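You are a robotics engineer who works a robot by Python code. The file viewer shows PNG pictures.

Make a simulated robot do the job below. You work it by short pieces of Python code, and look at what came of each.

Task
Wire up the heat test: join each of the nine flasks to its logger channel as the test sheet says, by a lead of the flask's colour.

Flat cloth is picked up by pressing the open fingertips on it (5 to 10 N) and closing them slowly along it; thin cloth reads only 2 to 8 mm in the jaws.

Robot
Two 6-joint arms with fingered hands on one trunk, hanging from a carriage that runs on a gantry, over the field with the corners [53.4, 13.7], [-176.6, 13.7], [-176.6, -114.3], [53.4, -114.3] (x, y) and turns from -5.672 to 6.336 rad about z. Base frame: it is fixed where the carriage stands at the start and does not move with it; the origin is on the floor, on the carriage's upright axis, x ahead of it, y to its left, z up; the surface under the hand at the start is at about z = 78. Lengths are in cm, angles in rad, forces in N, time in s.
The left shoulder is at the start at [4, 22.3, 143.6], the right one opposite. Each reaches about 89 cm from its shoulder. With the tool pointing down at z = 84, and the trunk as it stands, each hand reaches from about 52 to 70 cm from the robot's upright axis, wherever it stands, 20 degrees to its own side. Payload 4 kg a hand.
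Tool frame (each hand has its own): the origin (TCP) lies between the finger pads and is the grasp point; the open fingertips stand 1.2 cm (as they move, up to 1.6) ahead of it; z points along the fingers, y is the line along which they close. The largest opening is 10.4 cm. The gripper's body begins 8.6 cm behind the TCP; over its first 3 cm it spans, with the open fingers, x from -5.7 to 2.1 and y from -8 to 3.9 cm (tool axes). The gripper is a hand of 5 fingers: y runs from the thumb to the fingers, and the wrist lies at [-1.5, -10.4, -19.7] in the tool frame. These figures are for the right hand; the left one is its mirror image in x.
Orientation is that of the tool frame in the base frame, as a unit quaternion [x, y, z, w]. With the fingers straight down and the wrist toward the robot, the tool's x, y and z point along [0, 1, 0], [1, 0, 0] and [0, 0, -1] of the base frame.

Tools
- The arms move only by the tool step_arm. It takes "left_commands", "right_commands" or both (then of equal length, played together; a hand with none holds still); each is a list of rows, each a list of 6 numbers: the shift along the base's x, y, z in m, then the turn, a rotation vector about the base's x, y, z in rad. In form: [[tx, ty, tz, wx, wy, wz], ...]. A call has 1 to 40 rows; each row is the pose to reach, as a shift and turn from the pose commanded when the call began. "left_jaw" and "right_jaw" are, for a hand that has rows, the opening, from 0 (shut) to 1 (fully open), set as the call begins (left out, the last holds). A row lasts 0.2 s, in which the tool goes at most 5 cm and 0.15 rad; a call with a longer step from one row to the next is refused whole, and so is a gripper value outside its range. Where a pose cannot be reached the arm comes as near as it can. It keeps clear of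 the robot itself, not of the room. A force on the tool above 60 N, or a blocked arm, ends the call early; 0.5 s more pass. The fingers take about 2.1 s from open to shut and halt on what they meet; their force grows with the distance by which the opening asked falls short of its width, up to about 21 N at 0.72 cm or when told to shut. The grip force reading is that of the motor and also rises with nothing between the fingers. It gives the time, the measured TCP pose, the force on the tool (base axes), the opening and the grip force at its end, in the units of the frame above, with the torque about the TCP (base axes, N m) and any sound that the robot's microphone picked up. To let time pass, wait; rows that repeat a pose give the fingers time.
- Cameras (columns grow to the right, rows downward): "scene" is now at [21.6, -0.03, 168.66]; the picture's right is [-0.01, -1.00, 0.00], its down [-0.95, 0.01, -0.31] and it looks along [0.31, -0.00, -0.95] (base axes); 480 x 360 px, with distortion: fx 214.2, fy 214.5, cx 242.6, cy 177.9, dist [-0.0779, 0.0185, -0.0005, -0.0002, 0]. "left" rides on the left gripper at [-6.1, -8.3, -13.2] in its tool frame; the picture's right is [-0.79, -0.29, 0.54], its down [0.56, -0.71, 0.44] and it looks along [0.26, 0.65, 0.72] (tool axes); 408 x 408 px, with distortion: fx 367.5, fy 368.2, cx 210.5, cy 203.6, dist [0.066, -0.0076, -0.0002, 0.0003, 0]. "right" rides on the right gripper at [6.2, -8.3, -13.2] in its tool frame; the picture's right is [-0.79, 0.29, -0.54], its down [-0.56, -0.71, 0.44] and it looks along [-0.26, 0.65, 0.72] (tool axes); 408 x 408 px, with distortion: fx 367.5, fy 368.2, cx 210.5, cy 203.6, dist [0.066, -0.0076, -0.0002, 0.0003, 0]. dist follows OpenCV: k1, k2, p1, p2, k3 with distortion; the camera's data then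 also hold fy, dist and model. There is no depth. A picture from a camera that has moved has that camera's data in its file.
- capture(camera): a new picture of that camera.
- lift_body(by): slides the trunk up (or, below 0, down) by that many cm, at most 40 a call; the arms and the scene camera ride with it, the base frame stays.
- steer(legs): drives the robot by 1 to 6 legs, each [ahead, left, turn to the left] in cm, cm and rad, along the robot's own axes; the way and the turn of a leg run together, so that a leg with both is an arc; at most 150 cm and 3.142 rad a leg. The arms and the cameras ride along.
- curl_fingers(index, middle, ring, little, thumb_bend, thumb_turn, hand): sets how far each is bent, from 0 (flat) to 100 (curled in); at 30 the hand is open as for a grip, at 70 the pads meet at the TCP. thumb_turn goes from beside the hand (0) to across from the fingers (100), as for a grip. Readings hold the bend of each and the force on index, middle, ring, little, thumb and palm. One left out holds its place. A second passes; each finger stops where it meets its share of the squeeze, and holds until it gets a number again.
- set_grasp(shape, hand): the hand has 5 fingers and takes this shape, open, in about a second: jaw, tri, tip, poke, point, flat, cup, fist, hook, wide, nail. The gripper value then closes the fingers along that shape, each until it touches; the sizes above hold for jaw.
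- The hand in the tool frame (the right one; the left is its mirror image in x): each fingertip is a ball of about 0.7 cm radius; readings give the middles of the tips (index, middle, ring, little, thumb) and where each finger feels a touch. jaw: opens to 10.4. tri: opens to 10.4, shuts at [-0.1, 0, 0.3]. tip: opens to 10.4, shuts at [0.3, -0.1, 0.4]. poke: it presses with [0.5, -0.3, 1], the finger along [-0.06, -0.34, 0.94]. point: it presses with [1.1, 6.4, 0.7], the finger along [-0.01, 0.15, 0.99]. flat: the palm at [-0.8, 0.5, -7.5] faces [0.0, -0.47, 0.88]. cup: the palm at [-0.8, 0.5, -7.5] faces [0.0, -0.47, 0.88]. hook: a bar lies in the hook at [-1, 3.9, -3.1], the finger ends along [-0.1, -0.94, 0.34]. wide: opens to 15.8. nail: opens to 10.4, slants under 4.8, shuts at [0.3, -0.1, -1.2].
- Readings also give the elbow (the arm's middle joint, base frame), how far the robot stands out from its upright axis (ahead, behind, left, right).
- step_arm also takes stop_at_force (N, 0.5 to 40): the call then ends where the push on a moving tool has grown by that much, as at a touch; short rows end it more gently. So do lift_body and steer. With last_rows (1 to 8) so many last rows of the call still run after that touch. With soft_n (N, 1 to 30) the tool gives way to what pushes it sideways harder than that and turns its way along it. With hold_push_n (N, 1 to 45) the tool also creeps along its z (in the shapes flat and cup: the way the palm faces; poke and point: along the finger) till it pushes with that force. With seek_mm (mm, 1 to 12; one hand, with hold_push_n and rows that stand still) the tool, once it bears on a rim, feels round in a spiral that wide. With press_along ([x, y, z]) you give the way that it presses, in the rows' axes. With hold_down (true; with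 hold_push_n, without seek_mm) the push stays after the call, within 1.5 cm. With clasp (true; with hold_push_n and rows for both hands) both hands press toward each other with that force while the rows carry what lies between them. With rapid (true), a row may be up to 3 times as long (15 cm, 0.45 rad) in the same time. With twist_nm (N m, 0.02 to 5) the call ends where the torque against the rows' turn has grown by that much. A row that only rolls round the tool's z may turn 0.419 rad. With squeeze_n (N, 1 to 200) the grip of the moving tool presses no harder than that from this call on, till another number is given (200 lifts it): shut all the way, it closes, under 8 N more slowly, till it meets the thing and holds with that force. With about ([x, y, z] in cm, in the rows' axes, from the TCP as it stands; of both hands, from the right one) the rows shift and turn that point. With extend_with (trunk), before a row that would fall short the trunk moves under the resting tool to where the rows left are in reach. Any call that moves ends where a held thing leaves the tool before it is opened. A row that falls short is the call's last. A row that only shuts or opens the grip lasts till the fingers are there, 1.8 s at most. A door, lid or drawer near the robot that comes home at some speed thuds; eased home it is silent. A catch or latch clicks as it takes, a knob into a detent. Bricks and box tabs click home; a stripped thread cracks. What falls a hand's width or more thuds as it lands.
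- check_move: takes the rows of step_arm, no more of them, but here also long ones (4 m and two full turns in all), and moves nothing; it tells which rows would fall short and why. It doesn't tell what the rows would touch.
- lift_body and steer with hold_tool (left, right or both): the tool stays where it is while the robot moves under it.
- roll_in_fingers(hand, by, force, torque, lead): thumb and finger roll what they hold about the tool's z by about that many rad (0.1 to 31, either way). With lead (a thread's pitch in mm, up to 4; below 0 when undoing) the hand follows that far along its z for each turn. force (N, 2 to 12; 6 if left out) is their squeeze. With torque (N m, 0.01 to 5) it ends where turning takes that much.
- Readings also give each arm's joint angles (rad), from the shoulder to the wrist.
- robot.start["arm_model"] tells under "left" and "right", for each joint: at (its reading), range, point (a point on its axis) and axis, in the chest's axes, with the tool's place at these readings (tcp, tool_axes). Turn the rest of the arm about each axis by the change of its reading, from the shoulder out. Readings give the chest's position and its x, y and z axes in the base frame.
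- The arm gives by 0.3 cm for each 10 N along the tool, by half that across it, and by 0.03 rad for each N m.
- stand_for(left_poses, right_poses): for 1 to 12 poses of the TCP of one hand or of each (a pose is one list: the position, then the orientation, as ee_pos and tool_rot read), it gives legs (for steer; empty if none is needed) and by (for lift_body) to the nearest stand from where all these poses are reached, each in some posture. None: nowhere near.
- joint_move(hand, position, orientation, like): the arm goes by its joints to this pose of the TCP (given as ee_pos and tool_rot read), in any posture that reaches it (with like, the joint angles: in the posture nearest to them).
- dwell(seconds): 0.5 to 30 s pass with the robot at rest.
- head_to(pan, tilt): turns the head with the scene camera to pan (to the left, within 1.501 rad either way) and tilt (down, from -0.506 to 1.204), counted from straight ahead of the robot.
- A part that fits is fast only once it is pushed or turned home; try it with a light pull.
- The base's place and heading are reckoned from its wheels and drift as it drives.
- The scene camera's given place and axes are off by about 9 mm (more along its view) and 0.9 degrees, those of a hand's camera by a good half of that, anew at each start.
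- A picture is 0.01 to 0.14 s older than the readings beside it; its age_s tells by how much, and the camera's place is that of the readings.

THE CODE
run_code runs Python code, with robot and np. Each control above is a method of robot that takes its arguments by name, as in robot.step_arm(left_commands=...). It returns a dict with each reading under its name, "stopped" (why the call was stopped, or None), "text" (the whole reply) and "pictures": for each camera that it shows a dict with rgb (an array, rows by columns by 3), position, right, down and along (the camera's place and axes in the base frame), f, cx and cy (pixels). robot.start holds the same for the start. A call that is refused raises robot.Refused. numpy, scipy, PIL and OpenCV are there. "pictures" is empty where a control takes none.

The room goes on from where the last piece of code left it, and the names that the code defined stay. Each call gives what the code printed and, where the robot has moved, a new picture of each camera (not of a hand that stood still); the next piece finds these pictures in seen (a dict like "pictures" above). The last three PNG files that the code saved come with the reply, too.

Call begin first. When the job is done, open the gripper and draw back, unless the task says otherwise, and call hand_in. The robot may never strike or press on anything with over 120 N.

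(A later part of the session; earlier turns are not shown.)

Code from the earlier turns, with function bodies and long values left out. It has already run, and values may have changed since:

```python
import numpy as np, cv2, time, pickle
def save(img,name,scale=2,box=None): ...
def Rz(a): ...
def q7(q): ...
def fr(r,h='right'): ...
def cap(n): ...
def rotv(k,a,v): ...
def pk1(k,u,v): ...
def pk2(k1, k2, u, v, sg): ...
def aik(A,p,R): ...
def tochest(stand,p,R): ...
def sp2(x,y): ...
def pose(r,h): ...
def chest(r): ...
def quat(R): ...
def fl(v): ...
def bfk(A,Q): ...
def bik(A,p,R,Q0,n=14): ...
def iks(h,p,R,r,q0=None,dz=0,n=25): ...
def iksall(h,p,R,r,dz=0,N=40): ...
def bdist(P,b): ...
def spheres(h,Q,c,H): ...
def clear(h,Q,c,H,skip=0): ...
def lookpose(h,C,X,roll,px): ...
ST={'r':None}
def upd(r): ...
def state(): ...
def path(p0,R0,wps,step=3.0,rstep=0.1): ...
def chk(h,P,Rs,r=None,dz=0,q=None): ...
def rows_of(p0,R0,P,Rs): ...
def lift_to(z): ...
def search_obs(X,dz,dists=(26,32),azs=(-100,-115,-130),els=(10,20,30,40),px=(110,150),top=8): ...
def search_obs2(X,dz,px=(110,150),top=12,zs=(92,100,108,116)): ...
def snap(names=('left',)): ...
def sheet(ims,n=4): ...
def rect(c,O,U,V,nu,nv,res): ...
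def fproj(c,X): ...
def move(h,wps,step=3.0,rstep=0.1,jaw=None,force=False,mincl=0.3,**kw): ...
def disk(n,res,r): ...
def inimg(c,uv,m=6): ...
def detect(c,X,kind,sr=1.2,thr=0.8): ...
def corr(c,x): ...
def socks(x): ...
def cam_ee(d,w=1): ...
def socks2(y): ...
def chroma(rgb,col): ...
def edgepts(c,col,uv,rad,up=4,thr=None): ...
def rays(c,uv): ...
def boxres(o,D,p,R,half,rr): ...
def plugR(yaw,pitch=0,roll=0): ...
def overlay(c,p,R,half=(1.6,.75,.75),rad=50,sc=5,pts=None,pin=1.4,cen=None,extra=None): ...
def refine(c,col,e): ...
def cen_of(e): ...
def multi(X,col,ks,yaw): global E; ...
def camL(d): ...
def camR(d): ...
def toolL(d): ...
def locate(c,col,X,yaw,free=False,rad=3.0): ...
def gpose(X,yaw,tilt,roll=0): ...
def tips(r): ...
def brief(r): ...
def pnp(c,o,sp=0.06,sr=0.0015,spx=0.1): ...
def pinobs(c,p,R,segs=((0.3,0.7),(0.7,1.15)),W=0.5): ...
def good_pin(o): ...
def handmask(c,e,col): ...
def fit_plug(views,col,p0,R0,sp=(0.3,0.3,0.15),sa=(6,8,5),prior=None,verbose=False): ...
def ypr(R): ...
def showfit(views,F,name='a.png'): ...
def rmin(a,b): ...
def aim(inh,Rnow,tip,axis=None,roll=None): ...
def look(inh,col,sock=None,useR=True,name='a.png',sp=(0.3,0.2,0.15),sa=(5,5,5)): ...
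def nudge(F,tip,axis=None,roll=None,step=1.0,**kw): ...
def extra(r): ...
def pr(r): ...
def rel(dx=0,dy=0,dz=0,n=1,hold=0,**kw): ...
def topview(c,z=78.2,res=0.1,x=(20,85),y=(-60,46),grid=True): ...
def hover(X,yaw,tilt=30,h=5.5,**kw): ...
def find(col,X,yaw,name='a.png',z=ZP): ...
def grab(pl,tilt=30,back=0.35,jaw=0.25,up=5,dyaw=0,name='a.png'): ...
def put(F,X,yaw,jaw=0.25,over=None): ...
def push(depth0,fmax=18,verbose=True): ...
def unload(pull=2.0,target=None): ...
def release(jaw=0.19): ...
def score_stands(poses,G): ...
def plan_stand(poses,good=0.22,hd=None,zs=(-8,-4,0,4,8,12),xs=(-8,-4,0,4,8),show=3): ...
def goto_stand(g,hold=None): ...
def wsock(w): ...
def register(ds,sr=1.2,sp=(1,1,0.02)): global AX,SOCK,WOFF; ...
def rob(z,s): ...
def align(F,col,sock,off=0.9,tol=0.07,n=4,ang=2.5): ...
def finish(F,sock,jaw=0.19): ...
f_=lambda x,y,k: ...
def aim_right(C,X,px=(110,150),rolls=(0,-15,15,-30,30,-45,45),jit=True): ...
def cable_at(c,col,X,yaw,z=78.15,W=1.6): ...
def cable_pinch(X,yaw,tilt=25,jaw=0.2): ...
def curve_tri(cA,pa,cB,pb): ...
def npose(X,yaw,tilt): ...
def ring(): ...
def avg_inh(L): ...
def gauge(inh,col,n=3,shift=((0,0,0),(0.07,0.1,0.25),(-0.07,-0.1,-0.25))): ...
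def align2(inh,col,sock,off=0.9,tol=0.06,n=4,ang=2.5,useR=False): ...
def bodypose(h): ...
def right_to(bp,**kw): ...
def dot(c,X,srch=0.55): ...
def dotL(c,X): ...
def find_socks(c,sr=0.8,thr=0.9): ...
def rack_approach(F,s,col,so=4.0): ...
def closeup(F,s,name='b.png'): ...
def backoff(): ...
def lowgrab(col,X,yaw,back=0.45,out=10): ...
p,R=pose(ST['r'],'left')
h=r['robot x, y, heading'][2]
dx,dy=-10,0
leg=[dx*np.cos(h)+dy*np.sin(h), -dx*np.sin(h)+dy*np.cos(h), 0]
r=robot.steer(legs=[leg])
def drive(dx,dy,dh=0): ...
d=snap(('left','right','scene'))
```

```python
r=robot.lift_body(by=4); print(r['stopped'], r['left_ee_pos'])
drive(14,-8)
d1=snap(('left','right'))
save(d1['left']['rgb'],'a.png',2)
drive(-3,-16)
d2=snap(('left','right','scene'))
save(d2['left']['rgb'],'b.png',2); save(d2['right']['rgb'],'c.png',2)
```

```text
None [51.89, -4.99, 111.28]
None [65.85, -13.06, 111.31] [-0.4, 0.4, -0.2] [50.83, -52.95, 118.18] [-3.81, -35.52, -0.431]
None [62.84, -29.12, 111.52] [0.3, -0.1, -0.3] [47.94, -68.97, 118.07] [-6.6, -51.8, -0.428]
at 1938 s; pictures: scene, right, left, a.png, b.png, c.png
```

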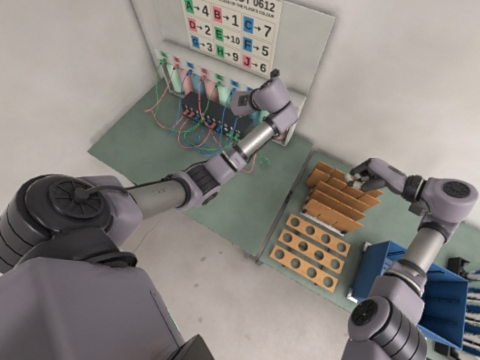

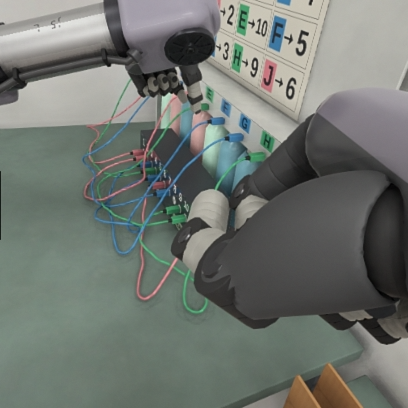

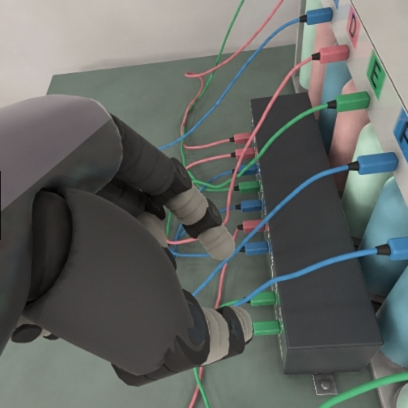

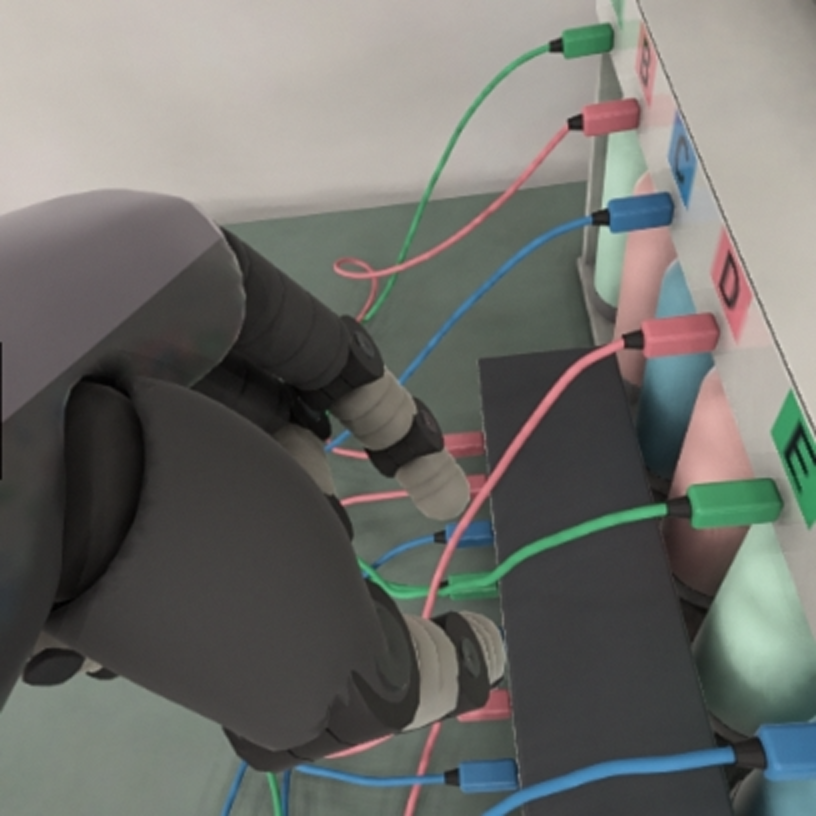

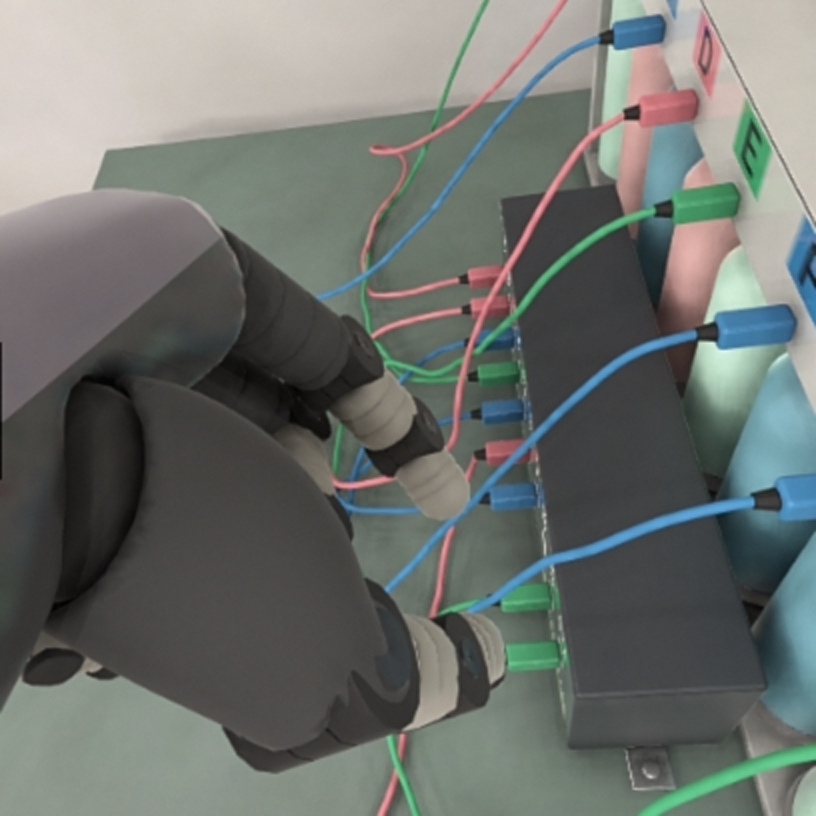

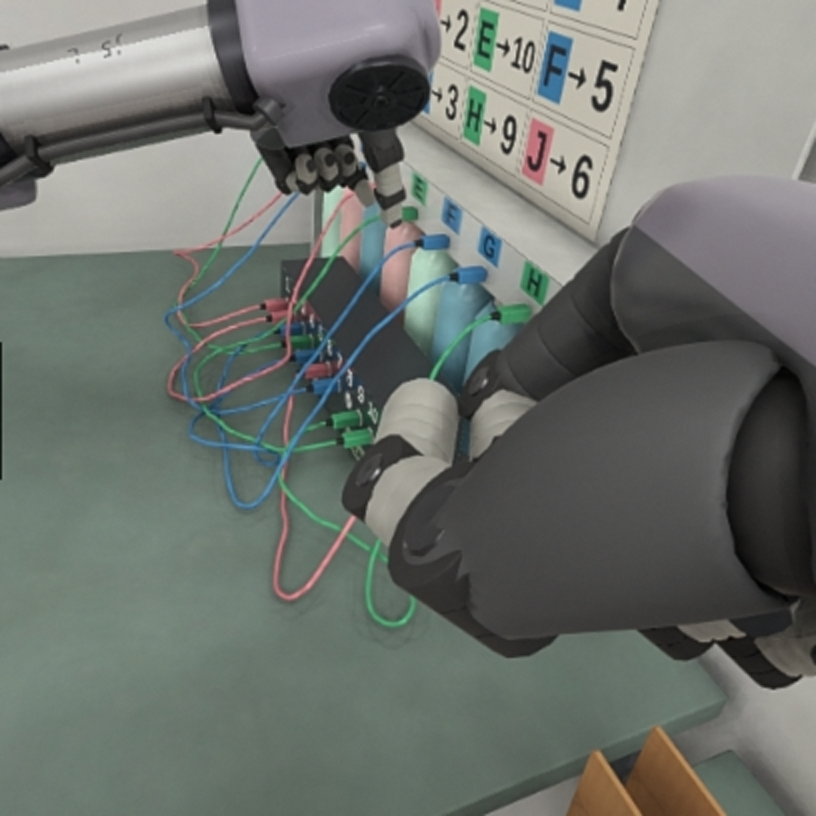

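```python
drive(-30,0)
r=robot.set_grasp(shape='jaw',hand='left'); print(r['stopped'], r['left_width'], r['left_force'])
r=robot.set_grasp(shape='jaw',hand='right'); print(r['stopped'], r['right_width'], r['right_force'])
r=robot.head_to(pan=0.85,tilt=0.65)
r=robot.dwell(seconds=3)
d=snap(('left','right','scene'))
save(d['scene']['rgb'],'a.png',3); save(d['right']['rgb'],'b.png',2)
print(d['st']['left_ee_pos'], d['st']['right_ee_pos'])
```

```text
None [33.5, -28.69, 111.3] [0.3, 0.4, -0.3] [18.45, -68.84, 118.25] [-36.04, -51.65, -0.422]
None 9.21 [-0.7, 0.9, 0.3]
None 9.6 [1.8, 0.3, -0.4]
[33.46, -28.7, 111.31] [18.41, -68.83, 118.26]
at 1948 s; pictures: scene, right, left, a.png, b.png
```

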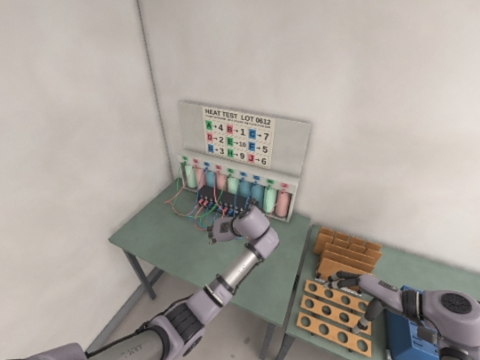

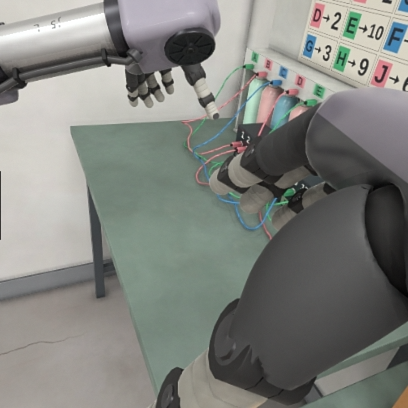

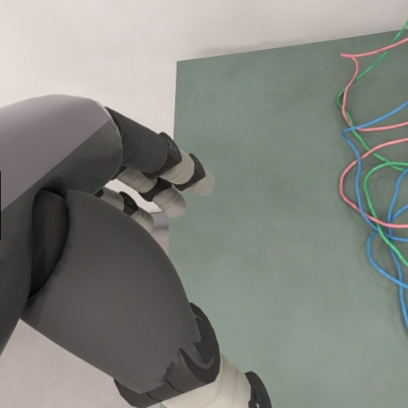

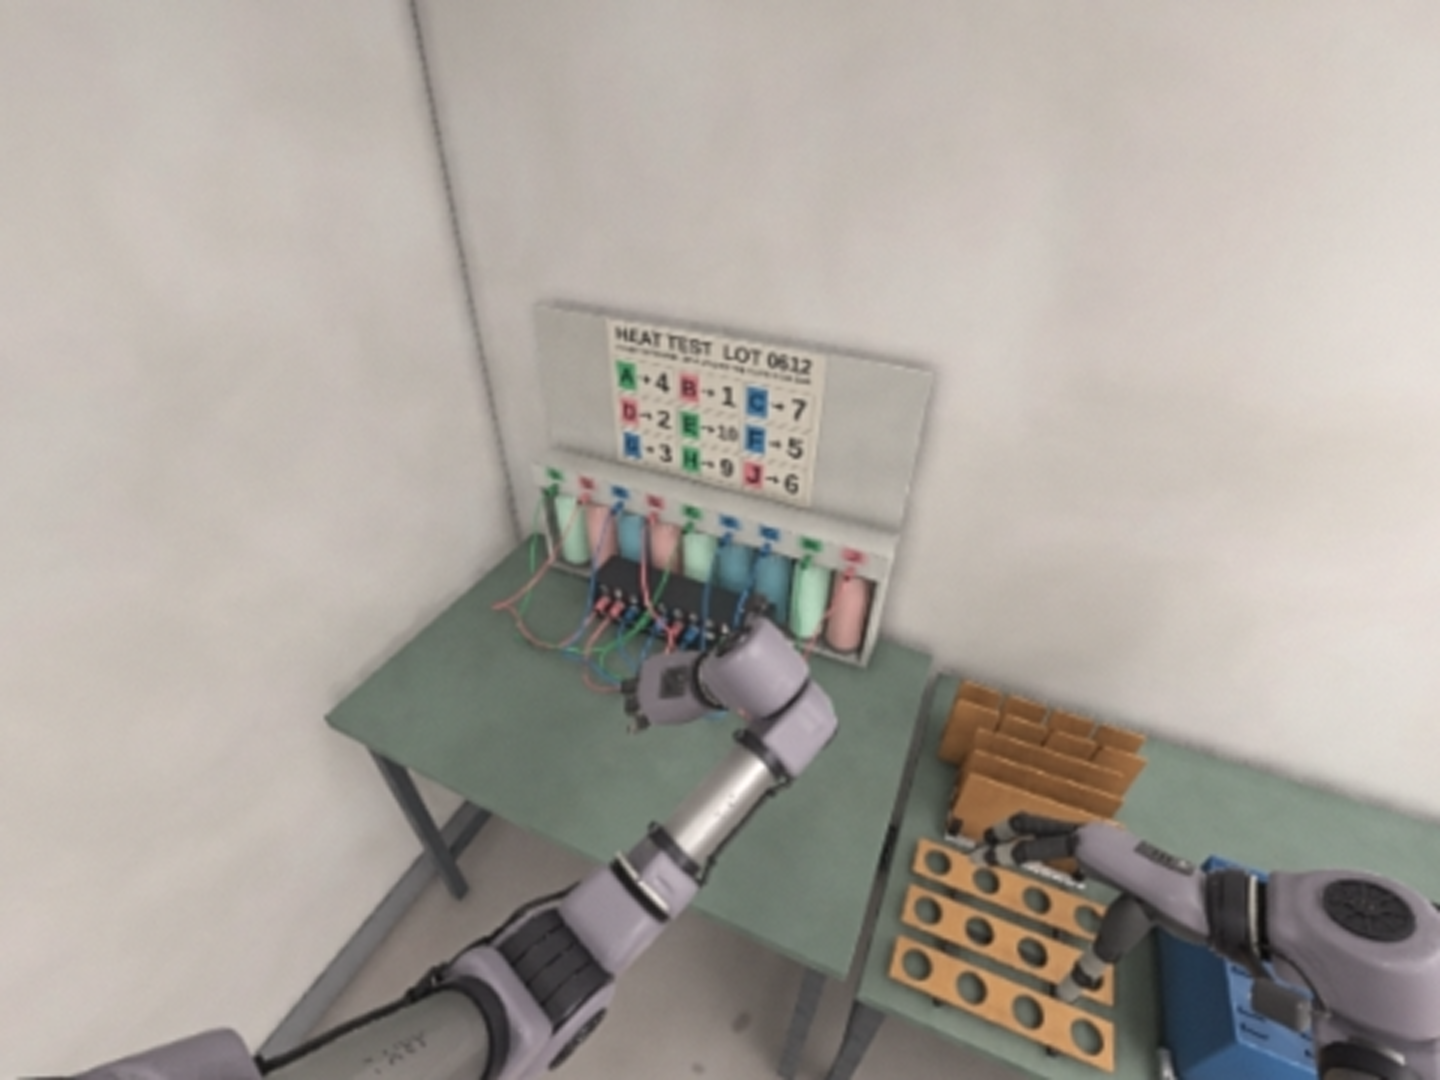

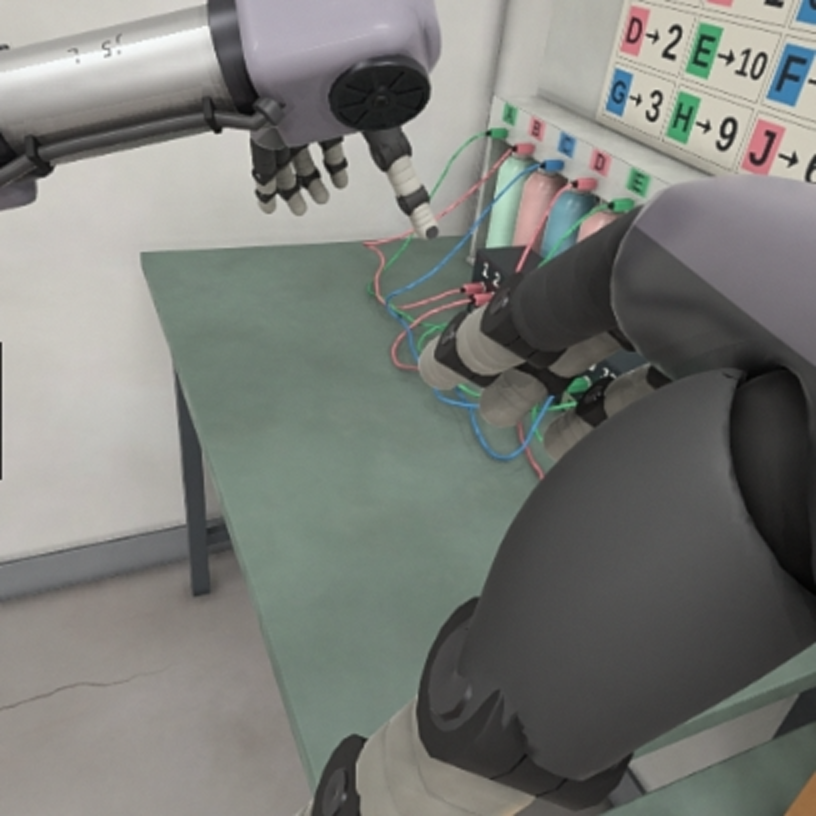

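```python
drive(-18,0)
d=snap(('scene',))
im=d['scene']['rgb']
save(np.ascontiguousarray(im[70:250,140:340]),'a.png',5)
```

```text
None [15.5, -28.8, 111.23] [0.0, -0.6, 0.0] [0.62, -68.73, 118.15] [-53.99, -51.5, -0.423]
at 1951 s; pictures: scene, right, left, a.png
```

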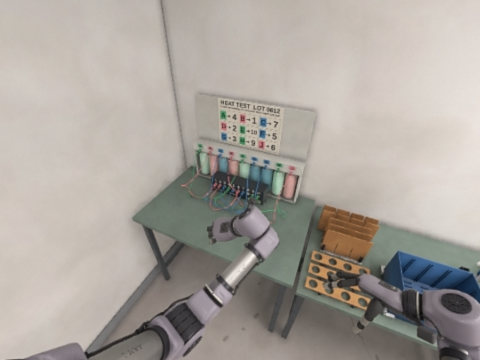

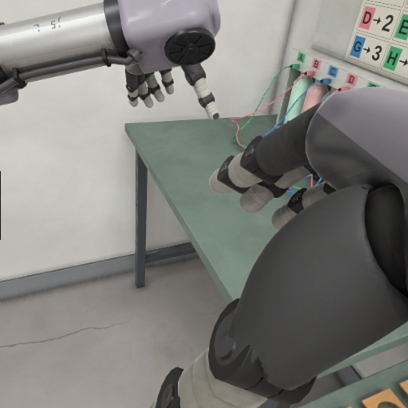

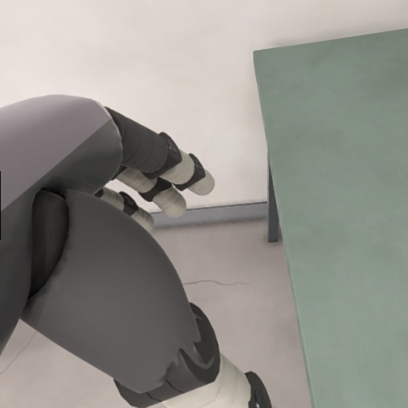

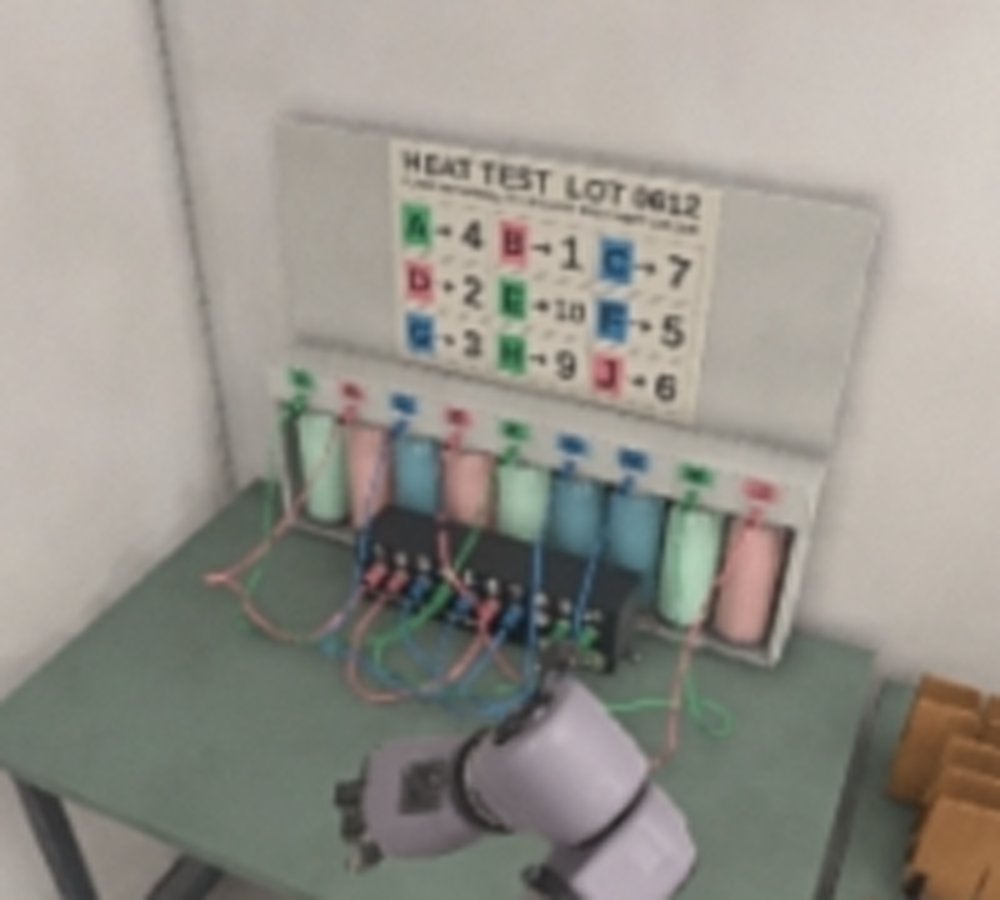

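Request:
hand_in()

```text
Handed in.
```

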